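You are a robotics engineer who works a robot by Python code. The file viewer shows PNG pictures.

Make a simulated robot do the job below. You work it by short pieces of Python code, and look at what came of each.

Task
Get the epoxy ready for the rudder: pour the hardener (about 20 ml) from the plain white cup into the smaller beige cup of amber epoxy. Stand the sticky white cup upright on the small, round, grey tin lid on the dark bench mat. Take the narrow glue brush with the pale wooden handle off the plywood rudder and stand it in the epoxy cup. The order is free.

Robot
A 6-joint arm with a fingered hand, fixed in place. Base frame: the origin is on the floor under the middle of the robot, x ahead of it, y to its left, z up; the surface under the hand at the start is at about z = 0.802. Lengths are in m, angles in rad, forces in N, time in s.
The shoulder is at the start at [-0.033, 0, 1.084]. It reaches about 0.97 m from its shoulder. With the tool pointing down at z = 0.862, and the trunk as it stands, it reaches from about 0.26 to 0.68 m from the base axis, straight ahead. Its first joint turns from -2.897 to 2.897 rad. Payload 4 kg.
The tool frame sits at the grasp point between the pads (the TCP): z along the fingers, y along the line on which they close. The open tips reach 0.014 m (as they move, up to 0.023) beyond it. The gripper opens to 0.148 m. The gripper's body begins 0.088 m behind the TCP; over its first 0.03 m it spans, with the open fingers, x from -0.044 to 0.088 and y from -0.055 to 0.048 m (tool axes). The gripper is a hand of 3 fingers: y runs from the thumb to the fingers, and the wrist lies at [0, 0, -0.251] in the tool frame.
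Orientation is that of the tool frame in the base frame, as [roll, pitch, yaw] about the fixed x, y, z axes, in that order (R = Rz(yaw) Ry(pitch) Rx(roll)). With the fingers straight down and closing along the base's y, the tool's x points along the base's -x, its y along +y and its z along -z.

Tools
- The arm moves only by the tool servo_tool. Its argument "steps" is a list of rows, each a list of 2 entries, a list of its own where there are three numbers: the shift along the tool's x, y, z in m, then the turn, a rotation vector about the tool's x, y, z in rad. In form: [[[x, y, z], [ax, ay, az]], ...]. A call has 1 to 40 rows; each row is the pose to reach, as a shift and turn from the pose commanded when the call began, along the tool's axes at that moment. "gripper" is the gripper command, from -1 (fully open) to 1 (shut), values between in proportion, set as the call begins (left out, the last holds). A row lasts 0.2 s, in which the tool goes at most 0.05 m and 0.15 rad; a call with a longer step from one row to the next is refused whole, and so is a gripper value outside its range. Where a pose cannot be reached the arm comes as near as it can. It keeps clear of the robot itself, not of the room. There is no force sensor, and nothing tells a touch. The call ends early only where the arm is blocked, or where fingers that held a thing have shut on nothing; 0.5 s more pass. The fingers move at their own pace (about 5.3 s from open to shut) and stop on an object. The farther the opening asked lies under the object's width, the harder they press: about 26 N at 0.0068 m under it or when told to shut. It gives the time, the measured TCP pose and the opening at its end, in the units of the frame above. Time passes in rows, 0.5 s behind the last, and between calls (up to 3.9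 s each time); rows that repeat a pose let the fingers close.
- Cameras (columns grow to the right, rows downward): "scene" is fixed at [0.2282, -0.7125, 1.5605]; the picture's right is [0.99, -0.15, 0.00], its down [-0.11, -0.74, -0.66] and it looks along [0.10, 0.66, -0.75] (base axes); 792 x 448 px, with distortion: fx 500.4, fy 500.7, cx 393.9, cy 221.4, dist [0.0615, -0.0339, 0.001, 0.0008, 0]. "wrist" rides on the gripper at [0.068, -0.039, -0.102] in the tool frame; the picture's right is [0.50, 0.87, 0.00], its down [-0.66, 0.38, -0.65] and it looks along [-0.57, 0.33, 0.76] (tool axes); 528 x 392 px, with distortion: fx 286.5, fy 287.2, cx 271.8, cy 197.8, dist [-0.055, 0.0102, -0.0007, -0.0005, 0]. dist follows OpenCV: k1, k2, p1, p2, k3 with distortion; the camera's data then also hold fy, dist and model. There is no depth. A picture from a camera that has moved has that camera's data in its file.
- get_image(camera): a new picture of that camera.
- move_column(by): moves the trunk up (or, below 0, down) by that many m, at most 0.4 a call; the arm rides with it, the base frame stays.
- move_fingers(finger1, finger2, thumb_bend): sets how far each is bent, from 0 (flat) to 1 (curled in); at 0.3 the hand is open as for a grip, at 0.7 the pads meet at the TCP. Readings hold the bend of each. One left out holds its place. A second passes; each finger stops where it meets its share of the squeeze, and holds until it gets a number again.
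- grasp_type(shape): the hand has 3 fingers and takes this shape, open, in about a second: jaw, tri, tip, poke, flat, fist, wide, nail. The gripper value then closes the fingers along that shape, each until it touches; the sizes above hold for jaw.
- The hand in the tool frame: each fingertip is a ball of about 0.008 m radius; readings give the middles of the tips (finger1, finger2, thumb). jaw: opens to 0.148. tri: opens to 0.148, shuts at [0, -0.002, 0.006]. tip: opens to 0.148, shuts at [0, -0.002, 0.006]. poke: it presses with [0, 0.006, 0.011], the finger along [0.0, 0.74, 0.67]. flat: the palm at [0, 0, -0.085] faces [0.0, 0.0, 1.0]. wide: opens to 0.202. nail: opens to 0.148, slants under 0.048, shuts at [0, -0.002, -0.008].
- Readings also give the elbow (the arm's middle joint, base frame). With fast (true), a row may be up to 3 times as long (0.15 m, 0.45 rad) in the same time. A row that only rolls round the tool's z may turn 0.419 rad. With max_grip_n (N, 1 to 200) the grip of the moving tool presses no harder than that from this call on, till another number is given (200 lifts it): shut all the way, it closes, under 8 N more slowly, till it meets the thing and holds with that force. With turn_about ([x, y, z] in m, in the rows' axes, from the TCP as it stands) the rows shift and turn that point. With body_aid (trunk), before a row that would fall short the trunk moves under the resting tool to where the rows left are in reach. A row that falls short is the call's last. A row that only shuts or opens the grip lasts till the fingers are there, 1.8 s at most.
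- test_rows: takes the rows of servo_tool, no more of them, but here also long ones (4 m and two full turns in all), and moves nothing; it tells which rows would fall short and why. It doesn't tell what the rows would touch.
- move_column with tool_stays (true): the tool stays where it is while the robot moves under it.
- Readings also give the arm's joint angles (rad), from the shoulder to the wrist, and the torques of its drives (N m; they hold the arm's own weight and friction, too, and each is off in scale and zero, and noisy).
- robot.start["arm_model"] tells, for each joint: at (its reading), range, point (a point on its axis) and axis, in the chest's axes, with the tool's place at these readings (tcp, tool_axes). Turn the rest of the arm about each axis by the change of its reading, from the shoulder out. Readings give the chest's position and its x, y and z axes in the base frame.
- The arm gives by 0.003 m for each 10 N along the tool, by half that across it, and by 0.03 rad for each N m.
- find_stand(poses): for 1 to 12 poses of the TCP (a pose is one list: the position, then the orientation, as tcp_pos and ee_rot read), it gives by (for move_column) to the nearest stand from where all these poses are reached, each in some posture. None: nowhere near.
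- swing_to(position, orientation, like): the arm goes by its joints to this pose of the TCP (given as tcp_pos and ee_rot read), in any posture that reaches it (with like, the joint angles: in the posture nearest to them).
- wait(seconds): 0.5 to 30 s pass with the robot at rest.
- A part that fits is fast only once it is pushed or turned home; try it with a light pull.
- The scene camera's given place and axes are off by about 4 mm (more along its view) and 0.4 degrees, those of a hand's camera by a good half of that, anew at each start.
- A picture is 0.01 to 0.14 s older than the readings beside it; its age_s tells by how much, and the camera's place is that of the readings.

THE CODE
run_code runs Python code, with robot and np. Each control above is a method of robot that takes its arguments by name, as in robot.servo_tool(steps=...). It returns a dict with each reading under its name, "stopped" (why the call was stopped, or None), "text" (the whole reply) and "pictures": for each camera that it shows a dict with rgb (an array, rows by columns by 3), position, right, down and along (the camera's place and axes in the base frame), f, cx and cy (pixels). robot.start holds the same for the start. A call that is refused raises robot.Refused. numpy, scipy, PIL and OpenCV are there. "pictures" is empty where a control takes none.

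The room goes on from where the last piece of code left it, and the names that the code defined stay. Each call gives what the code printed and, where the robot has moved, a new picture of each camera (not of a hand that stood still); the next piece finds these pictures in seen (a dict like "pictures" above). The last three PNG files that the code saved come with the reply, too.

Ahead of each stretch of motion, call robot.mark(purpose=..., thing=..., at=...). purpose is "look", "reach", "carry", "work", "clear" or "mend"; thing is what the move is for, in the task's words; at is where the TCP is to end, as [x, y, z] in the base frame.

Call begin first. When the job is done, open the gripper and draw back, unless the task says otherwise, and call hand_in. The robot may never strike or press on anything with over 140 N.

Request:
begin()

```text
The code runs in /workdir/runs/start0.
time_s: 0.0
tcp_pos: [0.3972, -0.3016, 1.1755]
ee_rot: [-3.141, 0.001, 3.141]
width: 0.1479
shape: jaw
bend: [0.3, 0.3, 0.3]
fingertips: [[0.0717, 0.0411, 0.0053], [-0.0707, 0.0407, 0.006], [0.0003, -0.0813, 0.0061]]
joint angles: [0.688, 0.262, 0.0, 1.258, 0.105, 1.494, -2.258]
joint torques: [2.84, -17.07, -0.83, -6.74, 0.0, 0.17, -0.02]
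elbow: [0.1279, -0.0829, 1.4156]
trunk travel left (down, up): [-0.236, 0.08]
chest position: [-0.0638, -0.0005, 1.0898]
chest axes: [[0.9867, 0.0, -0.1627], [0.0, 1.0, 0.0], [0.1627, 0.0, 0.9867]]
at 0 s; pictures: scene, wrist
```

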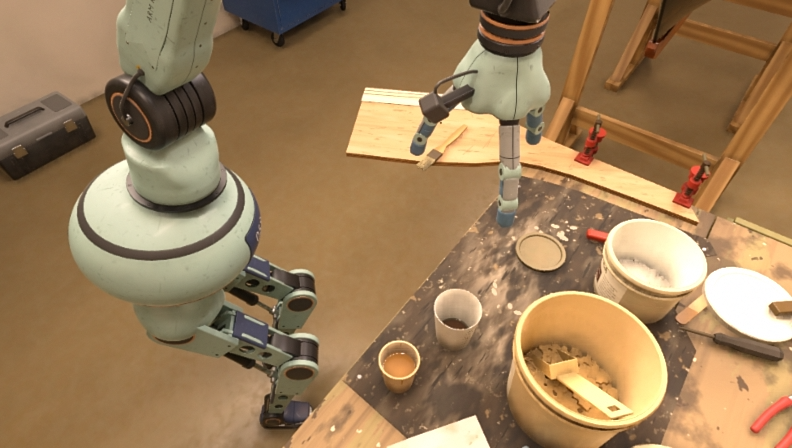

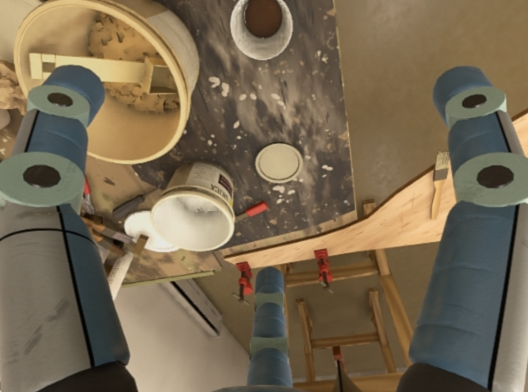

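```python
import numpy as np, cv2
from PIL import Image
s=robot.start
print(s.keys())
for k,v in s.items():
    if k not in('pictures',): print(k,':',v)
for c,p in s['pictures'].items():
    print(c,{k:v for k,v in p.items() if k!='rgb'})
sc=s['pictures']['scene']; wr=s['pictures']['wrist']
def crop(p,x0,y0,x1,y1,z,name,grid=None):
    rgb=p['rgb'] if isinstance(p,dict) else p
    im=cv2.resize(np.ascontiguousarray(rgb[y0:y1,x0:x1]),None,fx=z,fy=z,interpolation=cv2.INTER_CUBIC)
    if grid:
        for x in range((x0//grid+1)*grid,x1,grid):
            X=int((x-x0+0.5)*z); cv2.line(im,(X,0),(X,8),(0,255,0),1); cv2.putText(im,str(x),(X-12,20),0,0.4,(0,255,0),1)
        for y in range((y0//grid+1)*grid,y1,grid):
            Y=int((y-y0+0.5)*z); cv2.line(im,(0,Y),(8,Y),(0,255,0),1); cv2.putText(im,str(y),(10,Y+4),0,0.4,(0,255,0),1)
    Image.fromarray(im).save(name)
crop(sc,350,220,590,420,5,'a.png',10)
crop(sc,340,70,540,200,6,'b.png',10)
crop(wr,0,0,528,392,2,'c.png',20)
```

```text
dict_keys(['stopped', 'text', 'time_s', 'tcp_pos', 'ee_rot', 'width', 'shape', 'bend', 'fingertips', 'joint angles', 'joint torques', 'elbow', 'trunk travel left (down, up)', 'chest position', 'chest axes', 'pictures', 'arm_model'])
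stopped : None
text : time_s: 0.0
tcp_pos: [0.3972, -0.3016, 1.1755]
ee_rot: [-3.141, 0.001, 3.141]
width: 0.1479
shape: jaw
bend: [0.3, 0.3, 0.3]
fingertips: [[0.0717, 0.0411, 0.0053], [-0.0707, 0.0407, 0.006], [0.0003, -0.0813, 0.0061]]
joint angles: [0.688, 0.262, 0.0, 1.258, 0.105, 1.494, -2.258]
joint torques: [2.84, -17.07, -0.83, -6.74, 0.0, 0.17, -0.02]
elbow: [0.1279, -0.0829, 1.4156]
trunk travel left (down, up): [-0.236, 0.08]
chest position: [-0.0638, -0.0005, 1.0898]
chest axes: [[0.9867, 0.0, -0.1627], [0.0, 1.0, 0.0], [0.1627, 0.0, 0.9867]]
time_s : 0.0
tcp_pos : [0.3972, -0.3016, 1.1755]
ee_rot : [-3.141, 0.001, 3.141]
width : 0.1479
shape : jaw
bend : [0.3, 0.3, 0.3]
fingertips : [[0.0717, 0.0411, 0.0053], [-0.0707, 0.0407, 0.006], [0.0003, -0.0813, 0.0061]]
joint angles : [0.688, 0.262, 0.0, 1.258, 0.105, 1.494, -2.258]
joint torques : [2.84, -17.07, -0.83, -6.74, 0.0, 0.17, -0.02]
elbow : [0.1279, -0.0829, 1.4156]
trunk travel left (down, up) : [-0.236, 0.08]
chest position : [-0.0638, -0.0005, 1.0898]
chest axes : [[0.9867, 0.0, -0.1627], [0.0, 1.0, 0.0], [0.1627, 0.0, 0.9867]]
arm_model : {'at': [0.68679, 0.26232, 0.0, 1.25856, 0.10455, 1.49365, -2.25898], 'range': [[-2.86234, 2.86234], [-1.46608, 2.05949], [0.0, 0.0], [0.03491, 2.56563], [-2.86234, 2.86234], [-2.00713, 2.00713], [-3.00197, 3.00197]], 'point': [[0.03, 0.0, -0.1675], [0.03, 0.0, 0.0], [0.0525, -0.0185, 0.1085], [0.1335, -0.0848, 0.3517], [0.2174, -0.1537, 0.3952], [0.3989, -0.3025, 0.407], [0.4104, -0.3025, 0.3379]], 'axis': [[0.0, 0.0, -1.0], [0.6341, 0.7733, 0.0], [0.0, 0.0, 0.0], [0.6341, 0.7733, 0.0], [0.7723, -0.6333, 0.05], [0.6266, 0.7724, 0.1041], [0.1638, 0.0001, -0.9865]], 'slides': [False, False, False, False, False, False, False], 'tcp': [0.44, -0.3025, 0.1597], 'tool_axes':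 [[-0.9865, 0.0, -0.1638], [0.0, 1.0, 0.0001], [0.1638, 0.0001, -0.9865]]}
scene {'position': array([ 0.2282, -0.7125,  1.5605]), 'right': array([ 0.9892, -0.1463,  0.    ]), 'down': array([-0.1096, -0.741 , -0.6625]), 'along': array([ 0.0969,  0.6553, -0.7491]), 'f': 500.4, 'cx': 393.9, 'cy': 221.4, 'fy': 500.7, 'dist': array([ 0.0615, -0.0339,  0.001 ,  0.0008,  0.    ]), 'model': 'radial', 'age_s': 0.126}
wrist {'position': array([ 0.3291, -0.3416,  1.2759]), 'right': array([-4.994e-01,  8.664e-01, -7.000e-04]), 'down': array([0.655 , 0.378 , 0.6543]), 'along': array([ 0.5672,  0.3262, -0.7562]), 'f': 286.5, 'cx': 271.8, 'cy': 197.8, 'fy': 287.2, 'dist': array([-0.055 ,  0.0102, -0.0007, -0.0005,  0.    ]), 'model': 'radial', 'age_s': 0.037}
at 0 s; pictures: a.png, b.png, c.png
```

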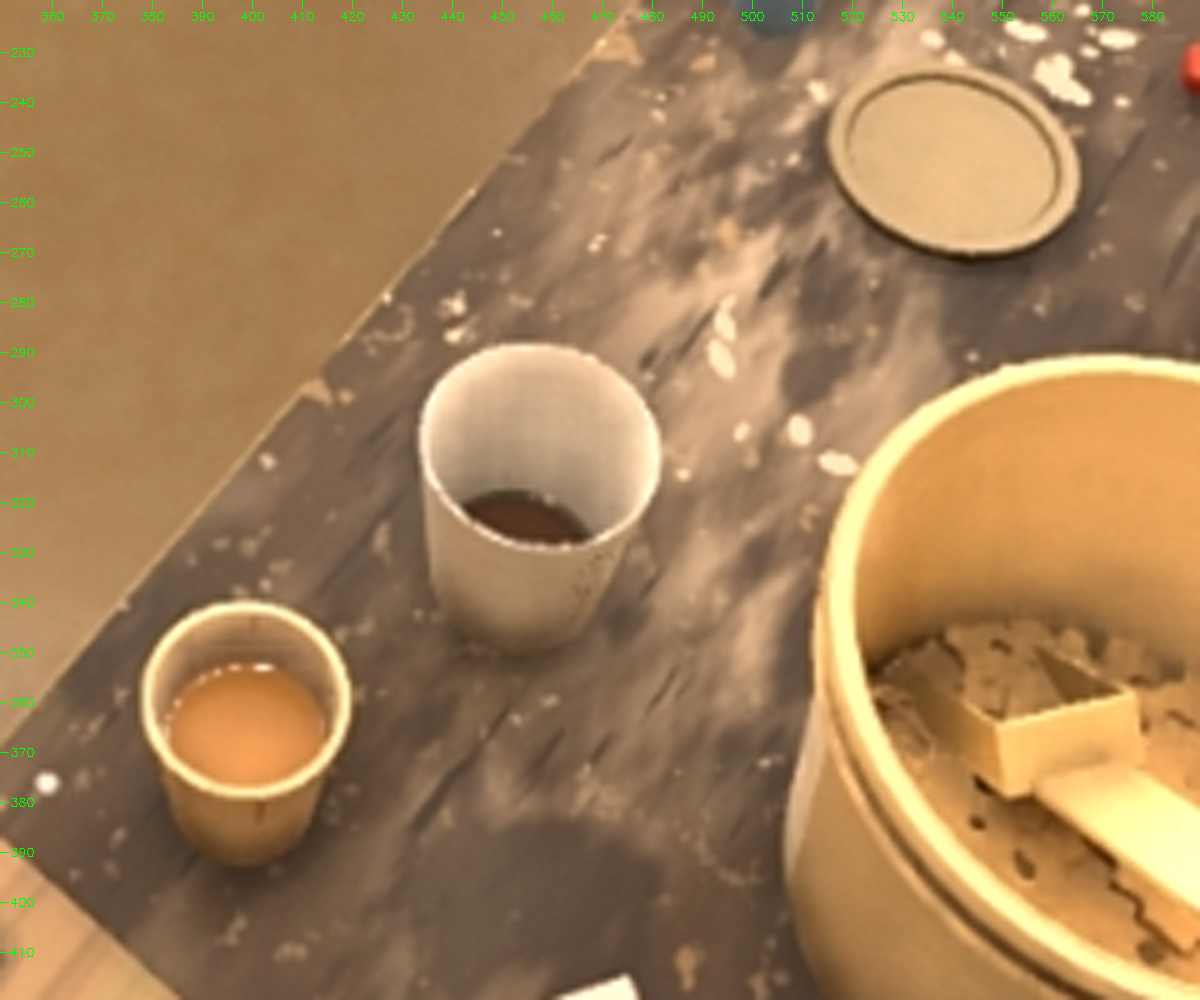

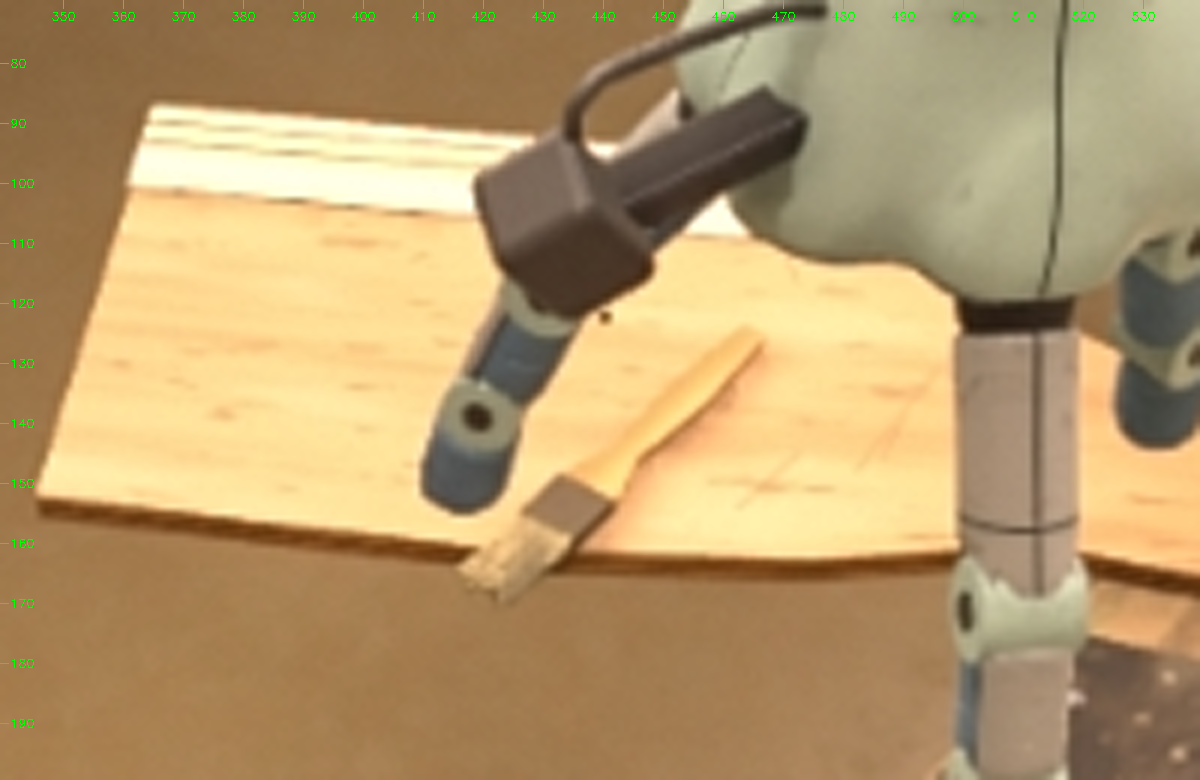

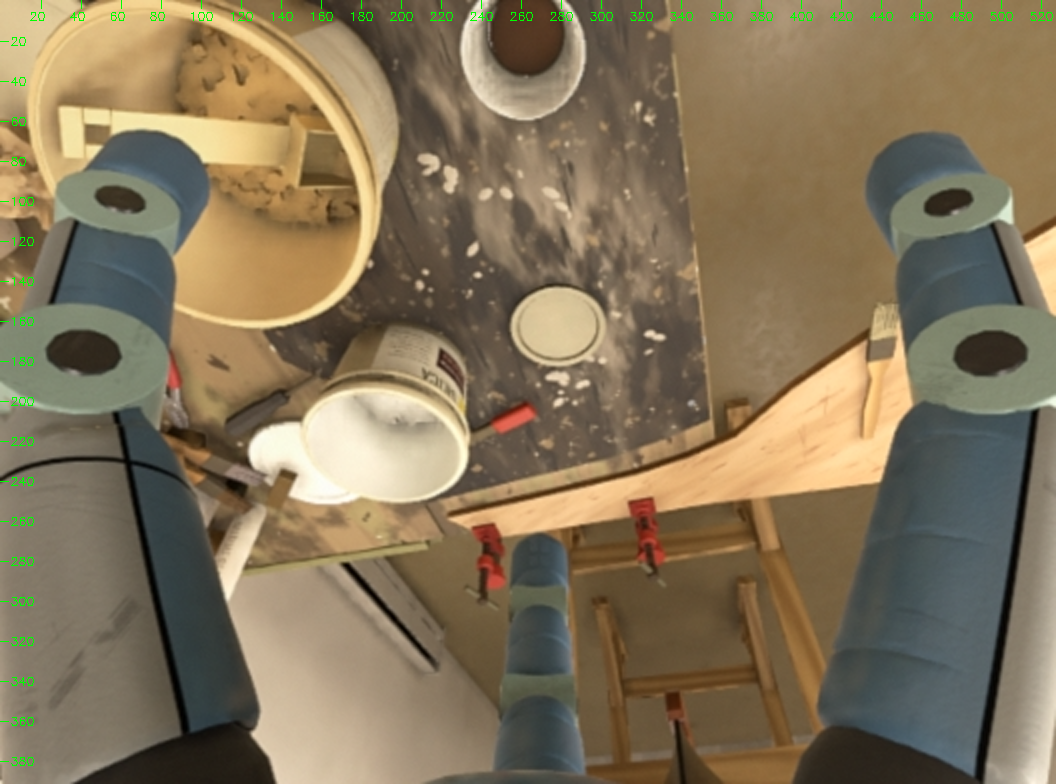

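```python
from scipy.spatial.transform import Rotation as Rot
from scipy.optimize import least_squares
def K(p): return np.array([[p['f'],0,p['cx']],[0,p.get('fy',p['f']),p['cy']],[0,0,1.]])
def Rc(p):
    M=np.array([p['right'],p['down'],p['along']],float); U,_,Vt=np.linalg.svd(M); return U@Vt
def proj(p,X):
    X=np.atleast_2d(np.array(X,float)); c=(X-p['position'])@Rc(p).T
    uv,_=cv2.projectPoints(c,np.zeros(3),np.zeros(3),K(p),np.array(p['dist'],float)); return uv[:,0]
def ray(p,uv):
    n=cv2.undistortPointsIter(np.array([[uv]],float),K(p),np.array(p['dist'],float),None,None,(3,50,1e-9))[0,0]
    d=Rc(p).T@np.array([n[0],n[1],1]); return d/np.linalg.norm(d)
def onz(p,uv,z):
    d=ray(p,uv); return p['position']+d*(z-p['position'][2])/d[2]
def tri(*obs):
    A=np.zeros((3,3));b=np.zeros(3)
    for p,uv in obs:
        d=ray(p,uv);M=np.eye(3)-np.outer(d,d);A+=M;b+=M@p['position']
    X=np.linalg.solve(A,b)
    return X,[np.round(proj(p,X)[0]-uv,1) for p,uv in obs]
np.set_printoptions(precision=4,suppress=True,linewidth=160)
print('lid',tri((sc,(540.3,251.3)),(wr,(278.7,162.2))))
print('spot',tri((sc,(509.5,305.5)),(wr,(224.5,87.5))))
print('spot',tri((sc,(517,312)),(wr,(214,80))))
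print('brush tip',tri((sc,(465.3,125.3)),(wr,(433.7,218))))
print('ferrule',tri((sc,(434,154)),(wr,(440.3,174))))
print('red',tri((sc,(597,236)),(wr,(257,208.5))))
crop(wr,200,0,360,200,5,'a.png',10)
crop(wr,400,130,480,240,9,'b.png',10)
crop(sc,405,115,480,180,14,'c.png',5)
```

```text
lid (array([ 0.5831, -0.1802,  0.824 ]), [array([ 0.7, -0.5]), array([ 0.2, -0.8])])
spot (array([ 0.4695, -0.3289,  0.9013]), [array([ 3.9, -1.5]), array([ 1.8, -4.8])])
spot (array([ 0.4713, -0.3442,  0.9037]), [array([ 1.1, -0.4]), array([ 0.5, -1.3])])
brush tip (array([0.4989, 0.1007, 0.9081]), [array([-0.1,  0.2]), array([0.1, 0.3])])
ferrule (array([0.4353, 0.0797, 0.8565]), [array([1.7, 0. ]), array([ 1.8, -1.2])])
red (array([ 0.6958, -0.1663,  0.8357]), [array([ 1.4, -1.6]), array([-0. , -1.8])])
at 0 s; pictures: a.png, b.png, c.png
```

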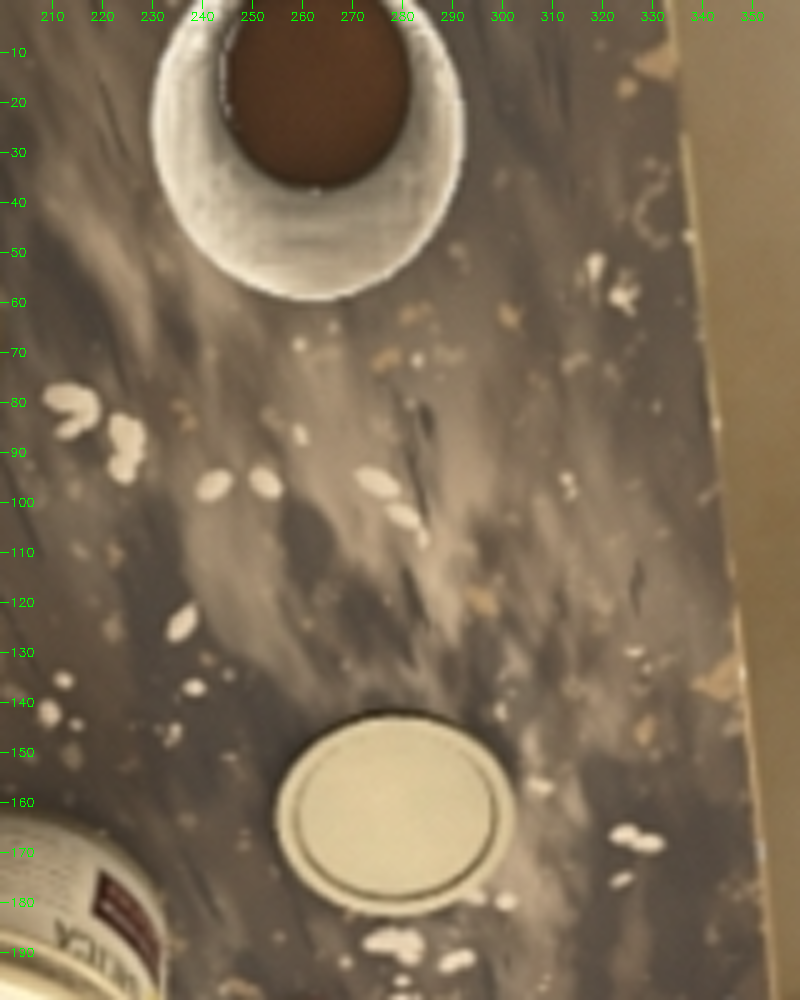

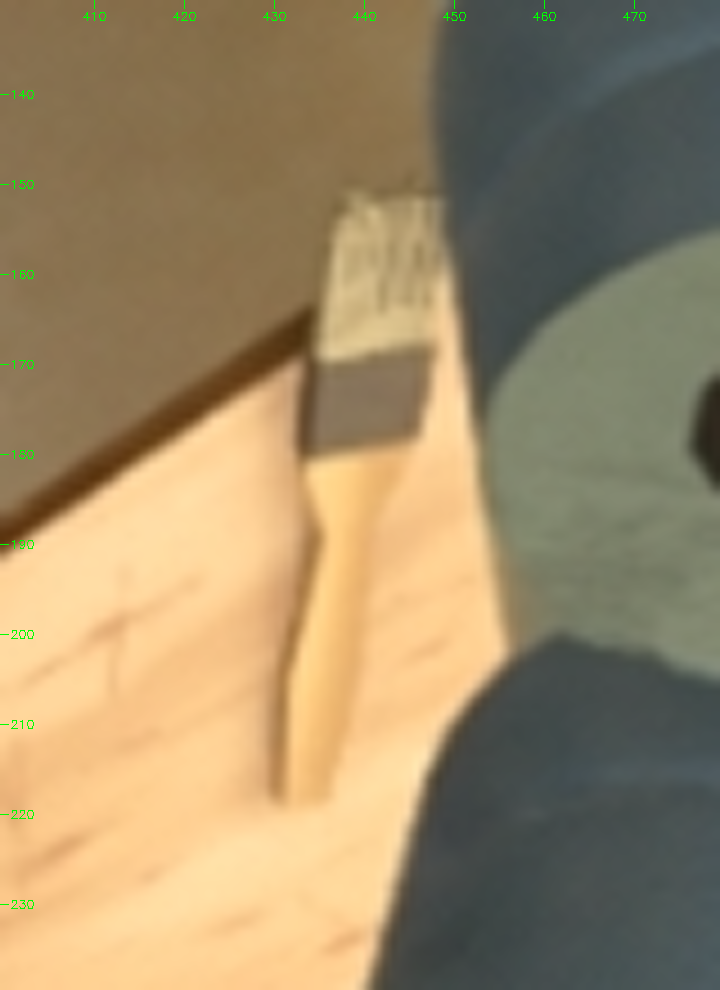

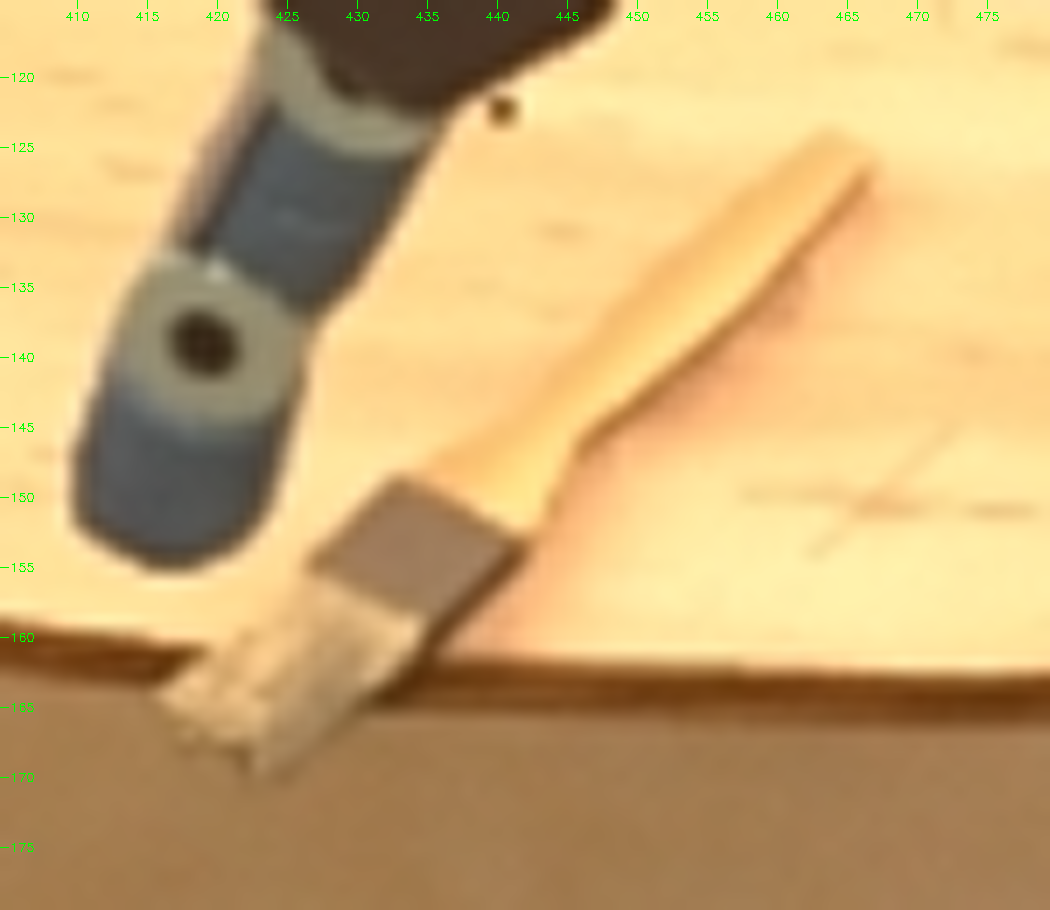

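```python
pairs=[((509.5,305.5),(252.7,96)),((517,312),(242.4,96.6)),((493.7,291),(275,95.8)),((494.5,284),(280,102.5)),((440.5,286.3),(318.7,52.5)),((441,280.5),(324,59)),((469,268),(313.3,96.7)),((497.8,305.8),(259.7,86.3)),((486,314),(259.4,68.3)),((554.5,225.7),(291,191.5)),((536,227),(300.7,180)),((513,237.7),(307.5,157))]
for a,b in pairs:
    print(tri((sc,a),(wr,b)), onz(sc,a,.802)[:2], (onz(wr,b,.802)-onz(sc,a,.802))[:2])
def circ(c,r,n=180):
    t=np.linspace(0,2*np.pi,n,endpoint=False); return np.c_[c[0]+r*np.cos(t),c[1]+r*np.sin(t),np.full(n,c[2])]
def fitc(p,pts,z):
    P=np.array([onz(p,u,z) for u in pts])[:,:2]
    r=least_squares(lambda q:np.linalg.norm(P-q[:2],axis=1)-q[2],[*P.mean(0),.03]); return r.x,np.abs(r.fun).max()
def cp(x0,y0,z,pts): return [(x0+(x+.5)/z-.5,y0+(y+.5)/z-.5) for x,y in pts]
w_rim_s=cp(350,220,5,[(419,440),(440,381),(480,352),(530,342),(590,355),(640,395),(661,455),(640,513),(600,542),(550,550),(490,535),(440,495)])
w_rim_w=cp(200,0,5,[(151,125),(160,60),(195,0),(420,0),(455,65),(466,135),(450,205),(400,272),(312,301),(230,276),(170,205)])
e_rim_s=cp(350,220,5,[(141,700),(160,642),(200,610),(247,600),(300,613),(338,650),(351,695),(335,752),(295,788),(245,799),(190,783),(155,747)])
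lid_s=cp(350,220,5,[(828,140),(850,92),(930,63),(1010,82),(1065,128),(1081,180),(1050,233),(975,253),(900,234),(850,195)])
lid_w=cp(200,0,5,[(277,815),(310,745),(395,714),(480,742),(516,810),(480,886),(395,916),(310,886)])
for z in (.806,.81,.82):
    print('lid',z,fitc(sc,lid_s,z),fitc(wr,lid_w,z))
for z in (.86,.87,.88,.89,.9,.91):
    print(z,fitc(sc,w_rim_s,z),fitc(wr,w_rim_w,z),fitc(sc,e_rim_s,z))
crop(sc,365,275,495,400,9,'a.png',10)
```

```text
(array([ 0.4969, -0.2797,  0.8146]), [array([ 1.7, -0.6]), array([ 0.8, -1.8])]) [ 0.498  -0.2731] [ 0.0068 -0.0046]
(array([ 0.5057, -0.294 ,  0.815 ]), [array([ 1.9, -0.7]), array([ 0.8, -2. ])]) [ 0.5069 -0.2876] [ 0.0075 -0.0048]
(array([ 0.4776, -0.2486,  0.8168]), [array([ 1.7, -0.5]), array([ 0.9, -1.8])]) [ 0.4792 -0.24  ] [ 0.0067 -0.0054]
(array([ 0.482 , -0.2366,  0.8203]), [array([ 1.7, -0.6]), array([ 0.9, -1.8])]) [ 0.4848 -0.2256] [ 0.0068 -0.0065]
(array([ 0.3883, -0.2238,  0.8125]), [array([ 2., -0.]), array([ 1.7, -2. ])]) [ 0.3869 -0.2165] [ 0.0064 -0.0052]
(array([ 0.3919, -0.2113,  0.8119]), [array([ 2., -0.]), array([ 1.7, -1.9])]) [ 0.3905 -0.2042] [ 0.0064 -0.0048]
(array([ 0.4476, -0.1932,  0.8155]), [array([ 1.9, -0.4]), array([ 1.2, -1.8])]) [ 0.448  -0.1841] [ 0.0068 -0.0046]
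(array([ 0.4773, -0.2771,  0.8138]), [array([ 1.9, -0.5]), array([ 1. , -1.9])]) [ 0.4777 -0.2708] [ 0.007  -0.0045]
(array([ 0.4527, -0.2907,  0.8147]), [array([ 2. , -0.4]), array([ 1.1, -2.1])]) [ 0.4528 -0.2839] [ 0.0069 -0.0055]
(array([ 0.633 , -0.1211,  0.8216]), [array([ 0.7, -0.7]), array([ 0.1, -0.9])]) [ 0.6417 -0.107 ] [ 0.0068 -0.0034]
(array([ 0.5948, -0.1229,  0.8265]), [array([ 1. , -0.8]), array([ 0.2, -1.3])]) [ 0.6043 -0.105 ] [ 0.0079 -0.0045]
(array([ 0.5453, -0.1398,  0.823 ]), [array([ 1.4, -0.8]), array([ 0.5, -1.6])]) [ 0.5509 -0.1251] [ 0.0078 -0.0041]
lid 0.806 (array([ 0.5908, -0.1664,  0.0463]), np.float64(0.0006413636188173158)) (array([ 0.5978, -0.1711,  0.0473]), np.float64(0.00039956835437237465))
lid 0.81 (array([ 0.5889, -0.1693,  0.046 ]), np.float64(0.0006379634141426629)) (array([ 0.5955, -0.1726,  0.0469]), np.float64(0.00039616704893256915))
lid 0.82 (array([ 0.5841, -0.1766,  0.0454]), np.float64(0.0006294629024948262)) (array([ 0.5898, -0.1762,  0.0459]), np.float64(0.0003876637853653733))
0.86 (array([ 0.3934, -0.2996,  0.0387]), np.float64(0.00038431536080818507)) (array([ 0.3971, -0.3181,  0.0404]), np.float64(0.00032230194612691)) (array([ 0.286 , -0.3724,  0.0316]), np.float64(0.0003213863058445232))
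0.87 (array([ 0.391 , -0.3055,  0.0382]), np.float64(0.00037882906014217316)) (array([ 0.3955, -0.3187,  0.0394]), np.float64(0.00031455244046560416)) (array([ 0.2852, -0.3772,  0.0311]), np.float64(0.00031679835028273))
0.88 (array([ 0.3886, -0.3114,  0.0376]), np.float64(0.00037334275941063727)) (array([ 0.3938, -0.3193,  0.0385]), np.float64(0.00030680293485362)) (array([ 0.2843, -0.3821,  0.0307]), np.float64(0.000312210394691155))
0.89 (array([ 0.3863, -0.3173,  0.0371]), np.float64(0.000367856458751481)) (array([ 0.3922, -0.3198,  0.0375]), np.float64(0.000299053429119657)) (array([ 0.2835, -0.3869,  0.0302]), np.float64(0.0003076224391107864))
0.9 (array([ 0.3839, -0.3232,  0.0365]), np.float64(0.00036237015802946526)) (array([ 0.3906, -0.3204,  0.0365]), np.float64(0.00029130392346721906)) (array([ 0.2827, -0.3918,  0.0298]), np.float64(0.00030303448354040974))
0.91 (array([ 0.3816, -0.3291,  0.036 ]), np.float64(0.00035688385733100014)) (array([ 0.3889, -0.321 ,  0.0356]), np.float64(0.00028355441778383367)) (array([ 0.2819, -0.3967,  0.0293]), np.float64(0.00029844652795859433))
at 0 s; pictures: a.png
```

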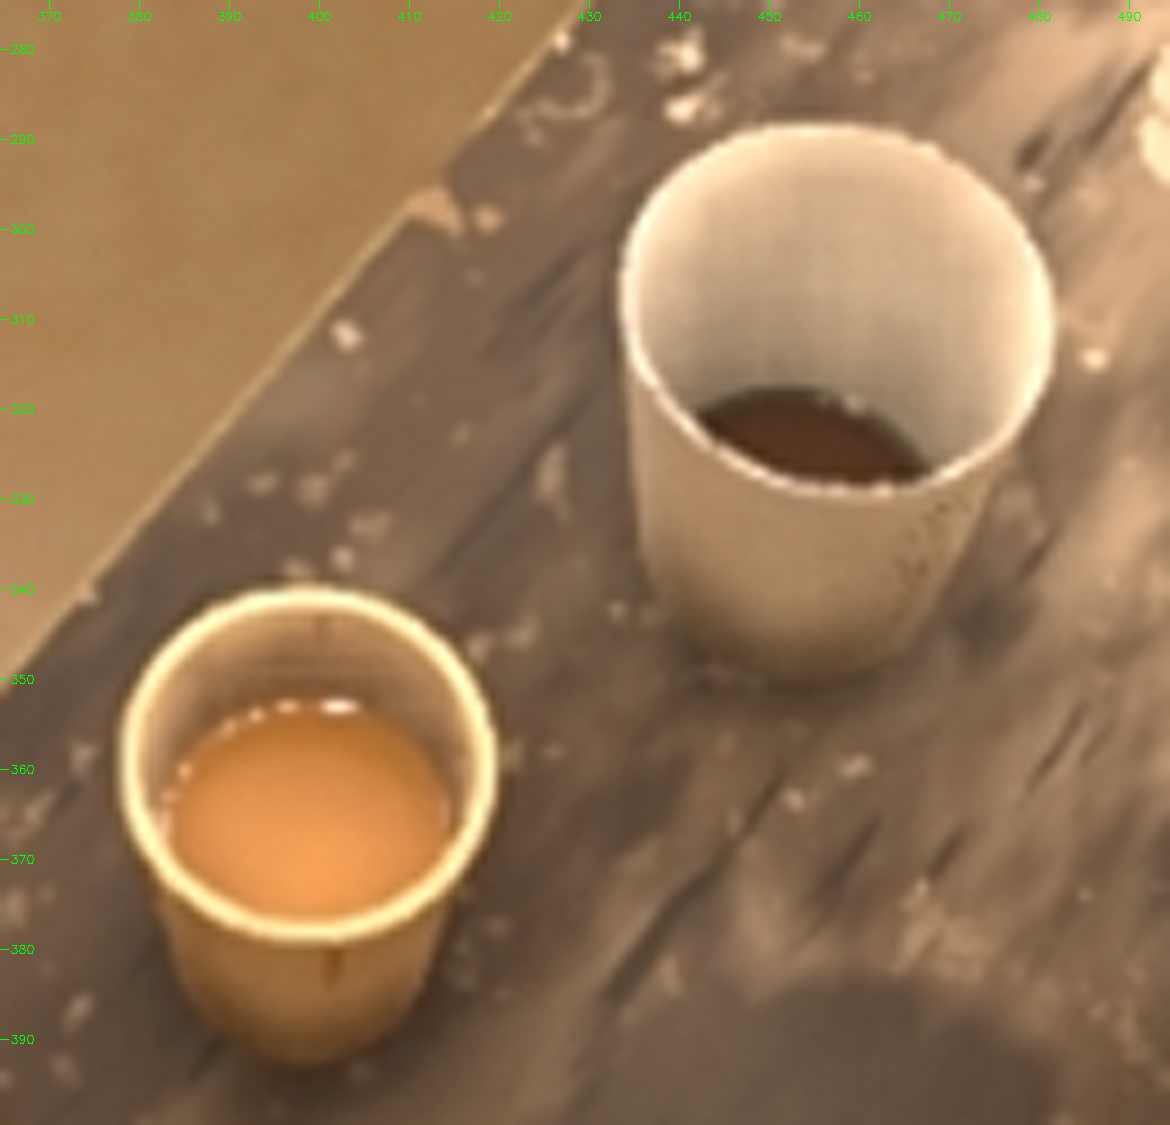

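```python
def topdown(p,z,x0,x1,y0,y1,res=0.001,name=None,step=0.1):
    xs=np.arange(x0,x1,res); ys=np.arange(y1,y0,-res)
    X,Y=np.meshgrid(xs,ys); P=np.c_[X.ravel(),Y.ravel(),np.full(X.size,z)]
    c=(P-p['position'])@Rc(p).T; x=c[:,0]/c[:,2]; y=c[:,1]/c[:,2]; r2=x*x+y*y; k1,k2,p1,p2,k3=p['dist']
    f=1+k1*r2+k2*r2*r2
    u=p['f']*(x*f+2*p1*x*y+p2*(r2+2*x*x))+p['cx']; v=p['fy']*(y*f+p1*(r2+2*y*y)+2*p2*x*y)+p['cy']
    bad=(c[:,2]<0.01)|(r2>1.9); u[bad]=-10
    im=cv2.remap(p['rgb'],u.reshape(X.shape).astype('f4'),v.reshape(X.shape).astype('f4'),cv2.INTER_CUBIC)
    for gx in np.arange(np.ceil(x0/step)*step,x1,step):
        i=int(round((gx-x0)/res)); cv2.putText(im,'%.2f'%gx,(i-14,12),0,.4,(0,255,0),1)
        for gy in np.arange(np.ceil(y0/step)*step,y1,step):
            j=int(round((y1-gy)/res)); cv2.drawMarker(im,(i,j),(0,255,0),0,7)
    for gy in np.arange(np.ceil(y0/step)*step,y1,step):
        j=int(round((y1-gy)/res)); cv2.putText(im,'%.2f'%gy,(0,j+4),0,.4,(0,255,0),1)
    if name: Image.fromarray(im).save(name)
    return im
topdown(sc,.802,-0.15,0.95,-0.65,0.4,name='a.png')
# cup bases
wb=cp(365,275,9,[(650,595),(690,648),(745,677),(800,686),(860,675),(905,645)])
eb=cp(365,275,9,[(185,985),(215,1030),(260,1058),(305,1066),(355,1056),(400,1020),(420,985)])
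print('white base',fitc(sc,wb,.802)); print('epoxy base',fitc(sc,eb,.802))
bk=[(513,345),(522,316),(545,296),(575,290),(610,297),(645,320),(664,360),(662,395),(640,423),(605,431),(565,420),(530,392)]
for z in(.93,.96,.99):print(z,fitc(sc,bk,z))
import inspect
print([m for m in dir(robot) if not m.startswith('_')])
crop(sc,400,0,580,240,5,'b.png',10)
```

```text
white base (array([ 0.3855, -0.3155,  0.0281]), np.float64(0.0002134124862184332))
epoxy base (array([ 0.2844, -0.378 ,  0.0217]), np.float64(0.00015273906029898004))
0.93 (array([ 0.5347, -0.4335,  0.1006]), np.float64(0.005009428866598206))
0.96 (array([ 0.5201, -0.4467,  0.0958]), np.float64(0.004771073804349796))
0.99 (array([ 0.5055, -0.46  ,  0.091 ]), np.float64(0.004532718743086403))
['Refused', 'start']
at 0 s; pictures: a.png, b.png
```

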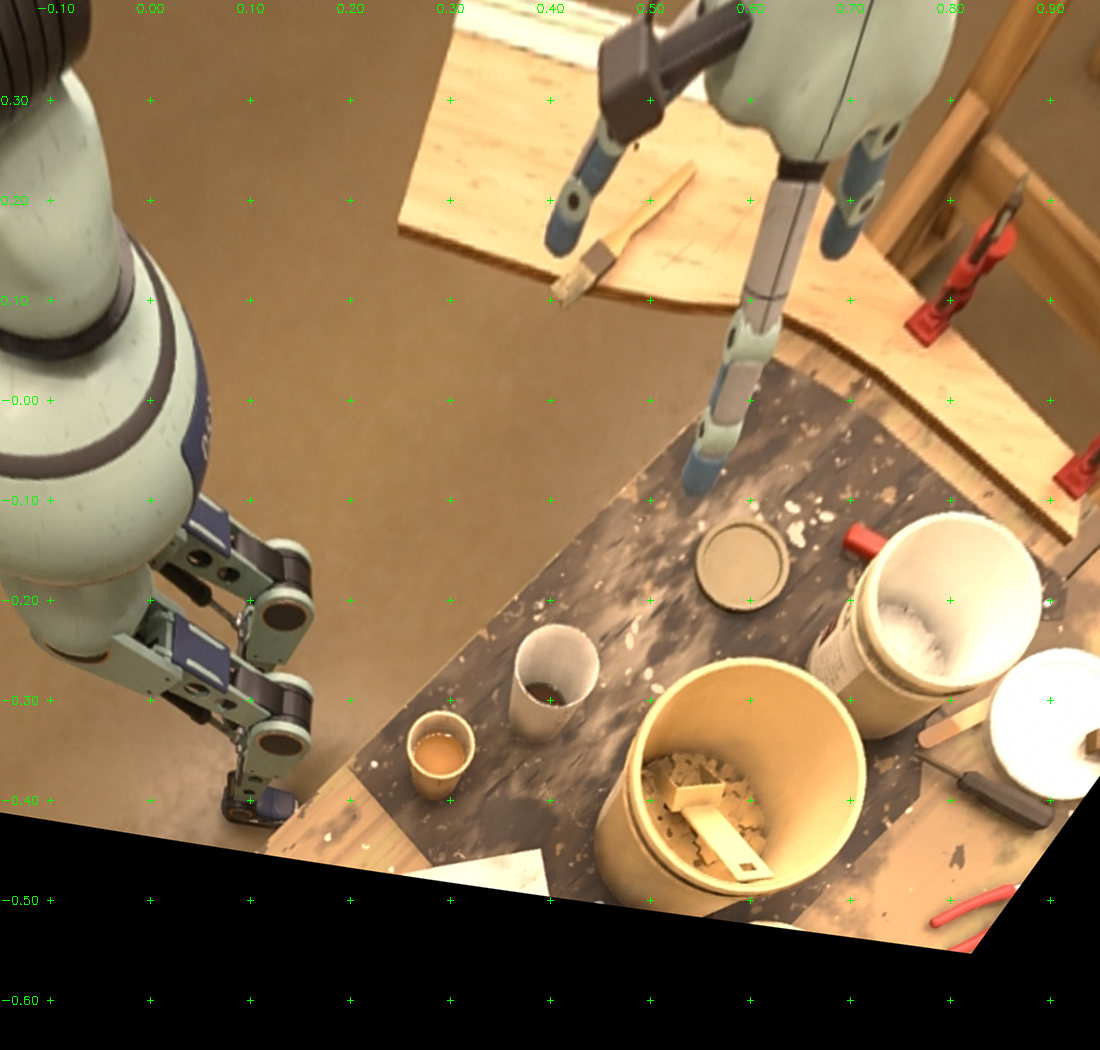

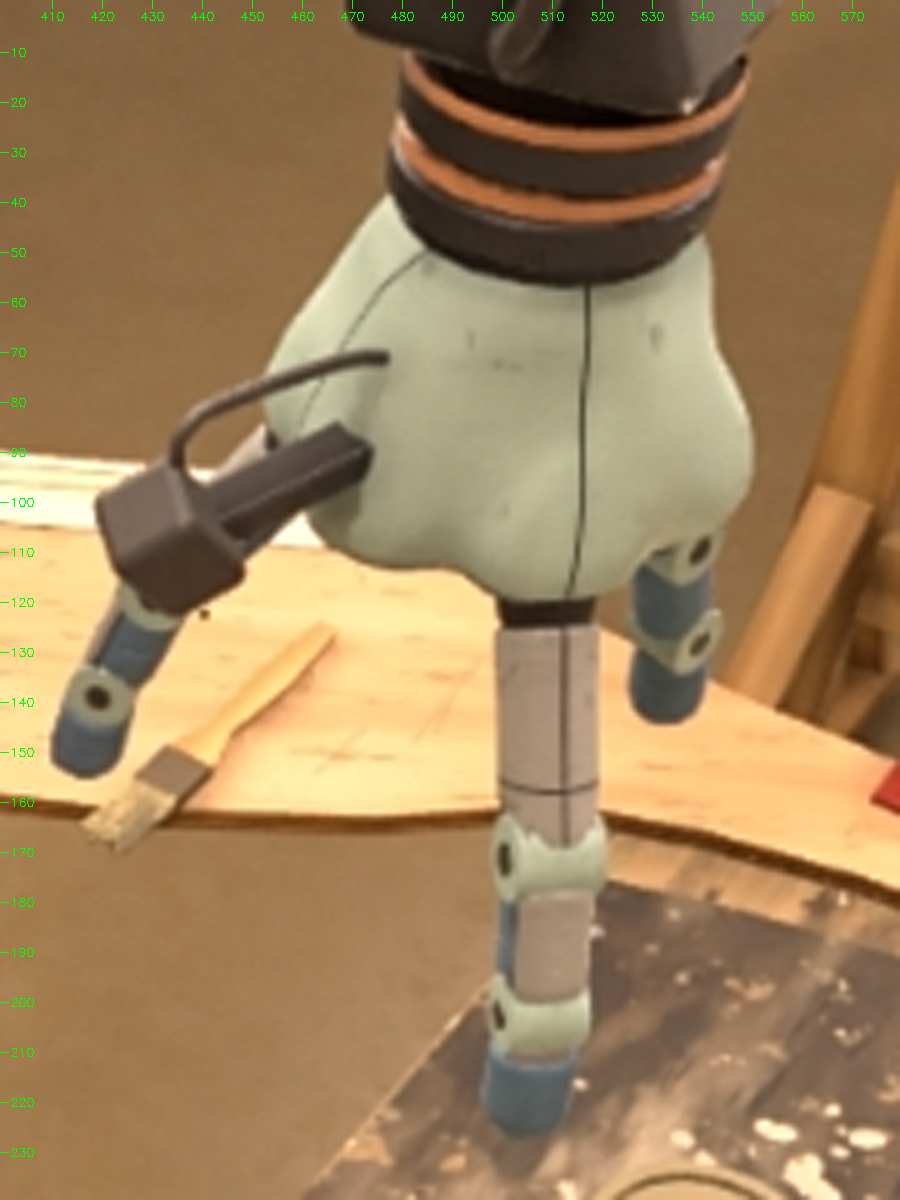

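```python
def RR(e): return Rot.from_euler('xyz',e).as_matrix()
P0=np.array(s['tcp_pos']);R0=RR(s['ee_rot'])
for t in s['fingertips']:
    X=P0+R0@np.array(t); print('tip',proj(sc,X),proj(wr,X))
camt=R0.T@(wr['position']-P0); print(camt)
def onfinger(p,P,R,uv,az,off):
    a=np.radians(az); rad=np.array([np.cos(a),np.sin(a),0]); n=np.array([-np.sin(a),np.cos(a),0])
    c=R.T@(p['position']-P); d=R.T@ray(p,uv); o=off*np.sign(c@n)
    X=c+d*(o-c@n)/(d@n); return np.array([X@rad,X[2]])
print('f1 dist',onfinger(wr,P0,R0,(474,100.5),30,.0085),'mid',onfinger(wr,P0,R0,(495,176.3),30,.0085))
print('th dist',onfinger(wr,P0,R0,(60,99.3),-90,.0085),'mid',onfinger(wr,P0,R0,(41.5,175.8),-90,.0085))
am=s['arm_model']
def fk(q,chestp,chestR):
    T=np.eye(4); pts=[]
    for i in range(7):
        ax=np.array(am['axis'][i]); pt=np.array(am['point'][i])
        pts.append(chestp+chestR@(T[:3,:3]@pt+T[:3,3]))
        if np.linalg.norm(ax)<.5: continue
        Ri=Rot.from_rotvec(ax/np.linalg.norm(ax)*(q[i]-am['at'][i])).as_matrix()
        Ti=np.eye(4);Ti[:3,:3]=Ri;Ti[:3,3]=pt-Ri@pt;T=T@Ti
    P=chestp+chestR@(T[:3,:3]@np.array(am['tcp'])+T[:3,3]); R=chestR@T[:3,:3]@np.array(am['tool_axes']).T
    return P,R,np.array(pts)
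CP=np.array(s['chest position']);CR=np.array(s['chest axes']).T
q0=np.array(s['joint angles'])
print(fk(q0,CP,CR))
idx=[0,1,3,4,5,6]
def ik(P,R,q):
    def f(x):
        qq=np.zeros(7);qq[idx]=x;p,r,_=fk(qq,CP,CR)
        return np.r_[p-P,.3*Rot.from_matrix(r@R.T).as_rotvec(),1e-4*(x-q[idx])]
    r=least_squares(f,q[idx]);qq=np.zeros(7);qq[idx]=r.x;return qq,np.linalg.norm(r.fun[:6])
def Rdown(az_y): # tool z down, tool +y at azimuth az_y (deg)
    a=np.radians(az_y);y=np.array([np.cos(a),np.sin(a),0]);z=np.array([0,0,-1.]);return np.c_[np.cross(y,z),y,z]
E=np.array([.289,-.381,.872]);W=np.array([.390,-.319,.888])
for daz in (30,45,60,75,200,215):
  for nm,yaz in (('f1f2',daz),('f2th',daz+120)):
    d=np.array([np.cos(np.radians(daz)),np.sin(np.radians(daz)),0]); ax=np.cross([0,0,1],d)
    Rg=Rdown(yaz); q,e=ik(W,Rg,q0); print(daz,nm,'d in tool',Rg.T@d,q)
    for t in range(0,116,5):
        Rt=Rot.from_rotvec(ax*np.radians(t)).as_matrix()
        lip=E+[0,0,.015+.08*max(0,np.cos(np.radians(t)))]; P=lip+Rt@(-.037*d+[0,0,-.01])
        q,e=ik(P,Rt@Rg,q)
        if t in(60,90,115):print('   ',t,q,round(e,4),fk(q,CP,CR)[2][[3,5]].round(3).tolist())
```

```text
tip [[419.1658 148.4792]] [[463.5433  88.7033]]
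tip [[534.704  137.5713]] [[272.7632 277.667 ]]
tip [[507.312  217.9204]] [[87.9799 89.393 ]]
[ 0.068  -0.0401 -0.1004]
f1 dist [ 0.0763 -0.016 ] mid [ 0.065  -0.0476]
th dist [ 0.079  -0.0183] mid [ 0.0671 -0.0487]
(array([ 0.3961, -0.3034,  1.1762]), array([[-1.    ,  0.0021,  0.0018],
       [ 0.0021,  1.    , -0.0001],
       [-0.0018, -0.0001, -1.    ]]), array([[-0.0615, -0.0005,  0.9196],
       [-0.0342, -0.0005,  1.0849],
       [ 0.0056, -0.019 ,  1.1883],
       [ 0.125 , -0.0854,  1.4152],
       [ 0.2147, -0.1543,  1.4446],
       [ 0.3956, -0.3033,  1.4269],
       [ 0.3957, -0.3034,  1.3569]]))
30 f1f2 d in tool [0. 1. 0.] [ 0.6606  0.5311  0.      1.6986  0.1414  0.7876 -1.2778]
    60 [ 0.5347  0.6943  0.      1.5625 -0.7945  1.4485 -0.6727] 0.0 [[0.237, -0.137, 1.307], [0.453, -0.286, 1.079]]
    90 [ 0.4413  1.0519  0.      1.3321 -1.0189  1.8566 -0.5502] 0.0 [[0.298, -0.147, 1.185], [0.497, -0.261, 0.924]]
    115 [ 0.4386  1.297   0.      1.1519 -1.2508  2.1985 -0.6008] 0.0 [[0.307, -0.158, 1.094], [0.491, -0.264, 0.819]]
30 f2th d in tool [-0.866 -0.5    0.   ] [ 0.6607  0.5311  0.      1.6986  0.1415  0.7876 -3.3723]
    60 [ 0.5348  0.6942  0.      1.5626 -0.7945  1.4485 -2.7671] 0.0 [[0.237, -0.137, 1.307], [0.453, -0.286, 1.079]]
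    90 [ 0.4413  1.0518  0.      1.3321 -1.0189  1.8566 -2.6446] 0.0 [[0.297, -0.147, 1.185], [0.497, -0.261, 0.924]]
    115 [ 0.4386  1.2969  0.      1.1519 -1.2508  2.1985 -2.6953] 0.0 [[0.307, -0.158, 1.094], [0.491, -0.264, 0.819]]
45 f1f2 d in tool [-0.  1.  0.] [ 0.6606  0.5311  0.      1.6986  0.1415  0.7876 -1.5396]
    60 [ 0.4985  0.6036  0.      1.7532 -0.9726  1.2642 -0.668 ] 0.0 [[0.224, -0.117, 1.333], [0.423, -0.247, 1.079]]
    90 [ 0.3891  0.9554  0.      1.5853 -1.1821  1.6896 -0.4387] 0.0 [[0.295, -0.125, 1.218], [0.459, -0.211, 0.924]]
    115 [ 0.3888  1.2056  0.      1.4172 -1.3449  2.0633 -0.4124] 0.0 [[0.313, -0.138, 1.127], [0.454, -0.216, 0.819]]
45 f2th d in tool [-0.866 -0.5    0.   ] [ 0.6607  0.5311  0.      1.6986  0.1415  0.7876 -3.6341]
    60 [ 0.4985  0.6036  0.      1.7532 -0.9726  1.2642 -2.7625] 0.0 [[0.224, -0.117, 1.333], [0.423, -0.247, 1.079]]
    90 [ 0.3891  0.9554  0.      1.5853 -1.1821  1.6896 -2.5331] 0.0 [[0.295, -0.125, 1.218], [0.459, -0.211, 0.924]]
    115 [ 0.3888  1.2055  0.      1.4173 -1.3449  2.0633 -2.5068] 0.0 [[0.313, -0.138, 1.127], [0.454, -0.216, 0.819]]
60 f1f2 d in tool [-0.  1.  0.] [ 0.6607  0.5311  0.      1.6986  0.1415  0.7876 -1.8014]
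    60 [ 0.4814  0.5185  0.      1.9388 -1.1955  1.0899 -0.6212] 0.0 [[0.207, -0.102, 1.356], [0.384, -0.216, 1.079]]
    90 [ 0.3552  0.8789  0.      1.8209 -1.3891  1.5663 -0.2938] 0.0 [[0.289, -0.109, 1.244], [0.409, -0.173, 0.924]]
    115 [ 0.3569  1.142   0.      1.6525 -1.4837  1.9757 -0.2187] 0.0 [[0.315, -0.125, 1.15], [0.406, -0.179, 0.819]]
60 f2th d in tool [-0.866 -0.5    0.   ] [ 0.6607  0.5311  0.      1.6986  0.1415  0.7876 -3.8959]
    60 [ 0.4815  0.5184  0.      1.9388 -1.1955  1.0899 -2.7156] 0.0 [[0.207, -0.102, 1.356], [0.384, -0.217, 1.079]]
    90 [ 0.3553  0.8789  0.      1.8209 -1.3891  1.5663 -2.3882] 0.0 [[0.289, -0.109, 1.244], [0.409, -0.173, 0.924]]
    115 [ 0.3569  1.1419  0.      1.6525 -1.4837  1.9758 -2.3131] 0.0 [[0.315, -0.125, 1.15], [0.406, -0.179, 0.819]]
75 f1f2 d in tool [0. 1. 0.] [ 0.6607  0.5311  0.      1.6986  0.1415  0.7876 -2.0632]
    60 [ 0.4913  0.4428  0.      2.1124 -1.4873  0.938  -0.5214] 0.0 [[0.188, -0.092, 1.375], [0.338, -0.198, 1.079]]
    90 [ 0.3492  0.8261  0.      2.0369 -1.6464  1.5054 -0.1201] 0.0 [[0.282, -0.103, 1.262], [0.351, -0.149, 0.924]]
    115 [ 0.3514  1.1067  0.      1.8601 -1.6625  1.9494 -0.0177] 0.0 [[0.313, -0.122, 1.163], [0.35, -0.155, 0.819]]
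75 f2th d in tool [-0.866 -0.5    0.   ] [ 0.6607  0.5311  0.      1.6986  0.1415  0.7876 -4.1577]
    60 [ 0.4913  0.4428  0.      2.1124 -1.4873  0.9379 -2.6159] 0.0 [[0.188, -0.092, 1.375], [0.338, -0.198, 1.079]]
    90 [ 0.3492  0.826   0.      2.0369 -1.6464  1.5054 -2.2146] 0.0 [[0.282, -0.103, 1.262], [0.351, -0.149, 0.924]]
    115 [ 0.3514  1.1066  0.      1.8602 -1.6625  1.9494 -2.1121] 0.0 [[0.313, -0.122, 1.163], [0.35, -0.155, 0.819]]
200 f1f2 d in tool [-0.  1.  0.] [ 0.6607  0.5311  0.      1.6986  0.1415  0.7876 -4.2449]
    60 [ 1.2586  0.6095  0.      1.9472  1.3515  1.2712 -5.7266] 0.0 [[0.087, -0.234, 1.354], [0.11, -0.446, 1.079]]
    90 [ 1.3131  0.9912  0.      1.8314  1.5285  1.7465 -6.0167] 0.0 [[0.078, -0.324, 1.242], [0.063, -0.463, 0.924]]
    115 [ 1.2647  1.2494  0.      1.6628  1.6491  2.1596 -6.0739] 0.0 [[0.088, -0.351, 1.148], [0.069, -0.461, 0.819]]
200 f2th d in tool [-0.866 -0.5    0.   ] [ 0.6607  0.5312  0.      1.6985  0.1414  0.7876 -0.0561]
    60 [ 1.2586  0.6094  0.      1.9472  1.3515  1.2712 -1.5378] 0.0 [[0.087, -0.234, 1.354], [0.111, -0.446, 1.079]]
    90 [ 1.3131  0.9911  0.      1.8315  1.5285  1.7466 -1.8279] 0.0 [[0.078, -0.323, 1.242], [0.063, -0.463, 0.924]]
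    115 [ 1.2647  1.2494  0.      1.6629  1.6491  2.1596 -1.8851] 0.0 [[0.088, -0.351, 1.148], [0.069, -0.461, 0.819]]
215 f1f2 d in tool [-0.  1.  0.] [ 0.6607  0.5311  0.      1.6986  0.1415  0.7876 -4.5067]
    60 [ 1.2432  0.6906  0.      1.762   1.1439  1.4178 -5.7088] 0.0 [[0.094, -0.254, 1.332], [0.133, -0.49, 1.079]]
    90 [ 1.2881  1.0602  0.      1.5966  1.3342  1.8438 -5.9026] 0.0 [[0.085, -0.332, 1.217], [0.092, -0.519, 0.924]]
    115 [ 1.2459  1.3062  0.      1.4288  1.5142  2.2206 -5.9064] 0.0 [[0.093, -0.352, 1.126], [0.097, -0.515, 0.819]]
215 f2th d in tool [-0.866 -0.5    0.   ] [ 0.6607  0.5312  0.      1.6985  0.1414  0.7876 -0.3179]
    60 [ 1.2432  0.6906  0.      1.762   1.1439  1.4178 -1.52  ] 0.0 [[0.094, -0.254, 1.332], [0.133, -0.49, 1.079]]
    90 [ 1.2881  1.0602  0.      1.5967  1.3342  1.8438 -1.7138] 0.0 [[0.085, -0.332, 1.217], [0.092, -0.519, 0.924]]
    115 [ 1.246   1.3061  0.      1.4288  1.5142  2.2206 -1.7176] 0.0 [[0.093, -0.352, 1.126], [0.097, -0.515, 0.819]]
at 0 s; pictures: none, as the robot has not moved
```

```python
from scipy.spatial.transform import Slerp
cmdP=P0.copy(); cmdR=R0.copy(); log=[]
def torows(poses):
    return [[(cmdR.T@(P-cmdP)).tolist(),Rot.from_matrix(cmdR.T@R).as_rotvec().tolist()] for P,R in poses]
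def rep(r):
    print({k:r.get(k) for k in('stopped','time_s','tcp_pos','ee_rot','width','bend','fingertips','joint angles','joint torques','chest position')})
    print('cmd',cmdP,'err',np.array(r['tcp_pos'])-cmdP,Rot.from_matrix(RR(r['ee_rot'])@cmdR.T).as_rotvec())
def run(poses,**kw):
    global cmdP,cmdR,last
    r=robot.servo_tool(steps=torows(poses),**kw)
    cmdP,cmdR=poses[-1][0].copy(),poses[-1][1].copy(); last=r; log.append(r); rep(r)
    if r['stopped']: print(r['text'])
    return r
def timeit(dense,v=.04,w=.12,acc=2.5):
    # dense: list of (P,R); returns rows with ramped speed (acc = rows to full speed)
    Ps=np.array([d[0] for d in dense]); Rs=Rot.from_matrix(np.array([d[1] for d in dense]))
    ds=np.maximum(np.linalg.norm(np.diff(Ps,axis=0),axis=1)/v,(Rs[1:]*Rs[:-1].inv()).magnitude()/w)+1e-9
    S=np.r_[0,np.cumsum(ds)]; n=int(np.ceil(S[-1]+acc))
    k=np.arange(n)+.5; sp=np.minimum(1,np.minimum(k/acc,(n-k)/acc)); u=np.cumsum(sp)/sp.sum()*S[-1]; u=np.minimum(u,S[-1])
    sl=Slerp(S,Rs)
    return [(np.array([np.interp(x,S,Ps[:,i]) for i in range(3)]),sl(x).as_matrix()) for x in u]
def bez(ctrl,Ra,Rb,n=100,r0=0,r1=1):
    from math import comb
    ctrl=np.array(ctrl,float);m=len(ctrl)-1;sl=Slerp([0,1],Rot.from_matrix(np.array([Ra,Rb])));out=[]
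    for t in np.linspace(0,1,n):
        P=sum(comb(m,i)*t**i*(1-t)**(m-i)*ctrl[i] for i in range(m+1)); x=np.clip((t-r0)/(r1-r0),0,1)
        out.append((P,sl(x*x*(3-2*x)).as_matrix()))
    return out
def gw(w): return float(np.clip(1-w/.074,-1,1))
DAZ=80; Rg=Rdown(DAZ)
pre=np.array([.389,-.318,.945])
robot.mark(purpose='reach',thing='plain white cup',at=[.389,-.318,.87])
ps=timeit(bez([cmdP,pre+[0,0,.08],pre],cmdR,Rg)); print(len(ps))
r=run(ps,gripper=gw(.105)); print(r['pictures'].keys())
```

```text
9
{'stopped': None, 'time_s': 2.2, 'tcp_pos': [0.39, -0.3166, 0.9441], 'ee_rot': [3.138, -0.004, 2.969], 'width': 0.1026, 'bend': [0.42, 0.42, 0.43], 'fingertips': [[0.0525, 0.0299, 0.0061], [-0.0522, 0.0303, 0.0056], [0.0002, -0.0593, 0.0064]], 'joint angles': [0.67, 0.442, 0.0, 1.667, 0.131, 0.913, -2.143], 'joint torques': [2.95, -19.46, -0.68, -5.7, 0.05, 0.1, 0.03], 'chest position': [-0.0638, -0.0005, 1.0898]}
cmd [ 0.389 -0.318  0.945] err [ 0.001   0.0014 -0.0009] [0.0042 0.0033 0.0019]
dict_keys([])
at 2 s; pictures: scene, wrist
```

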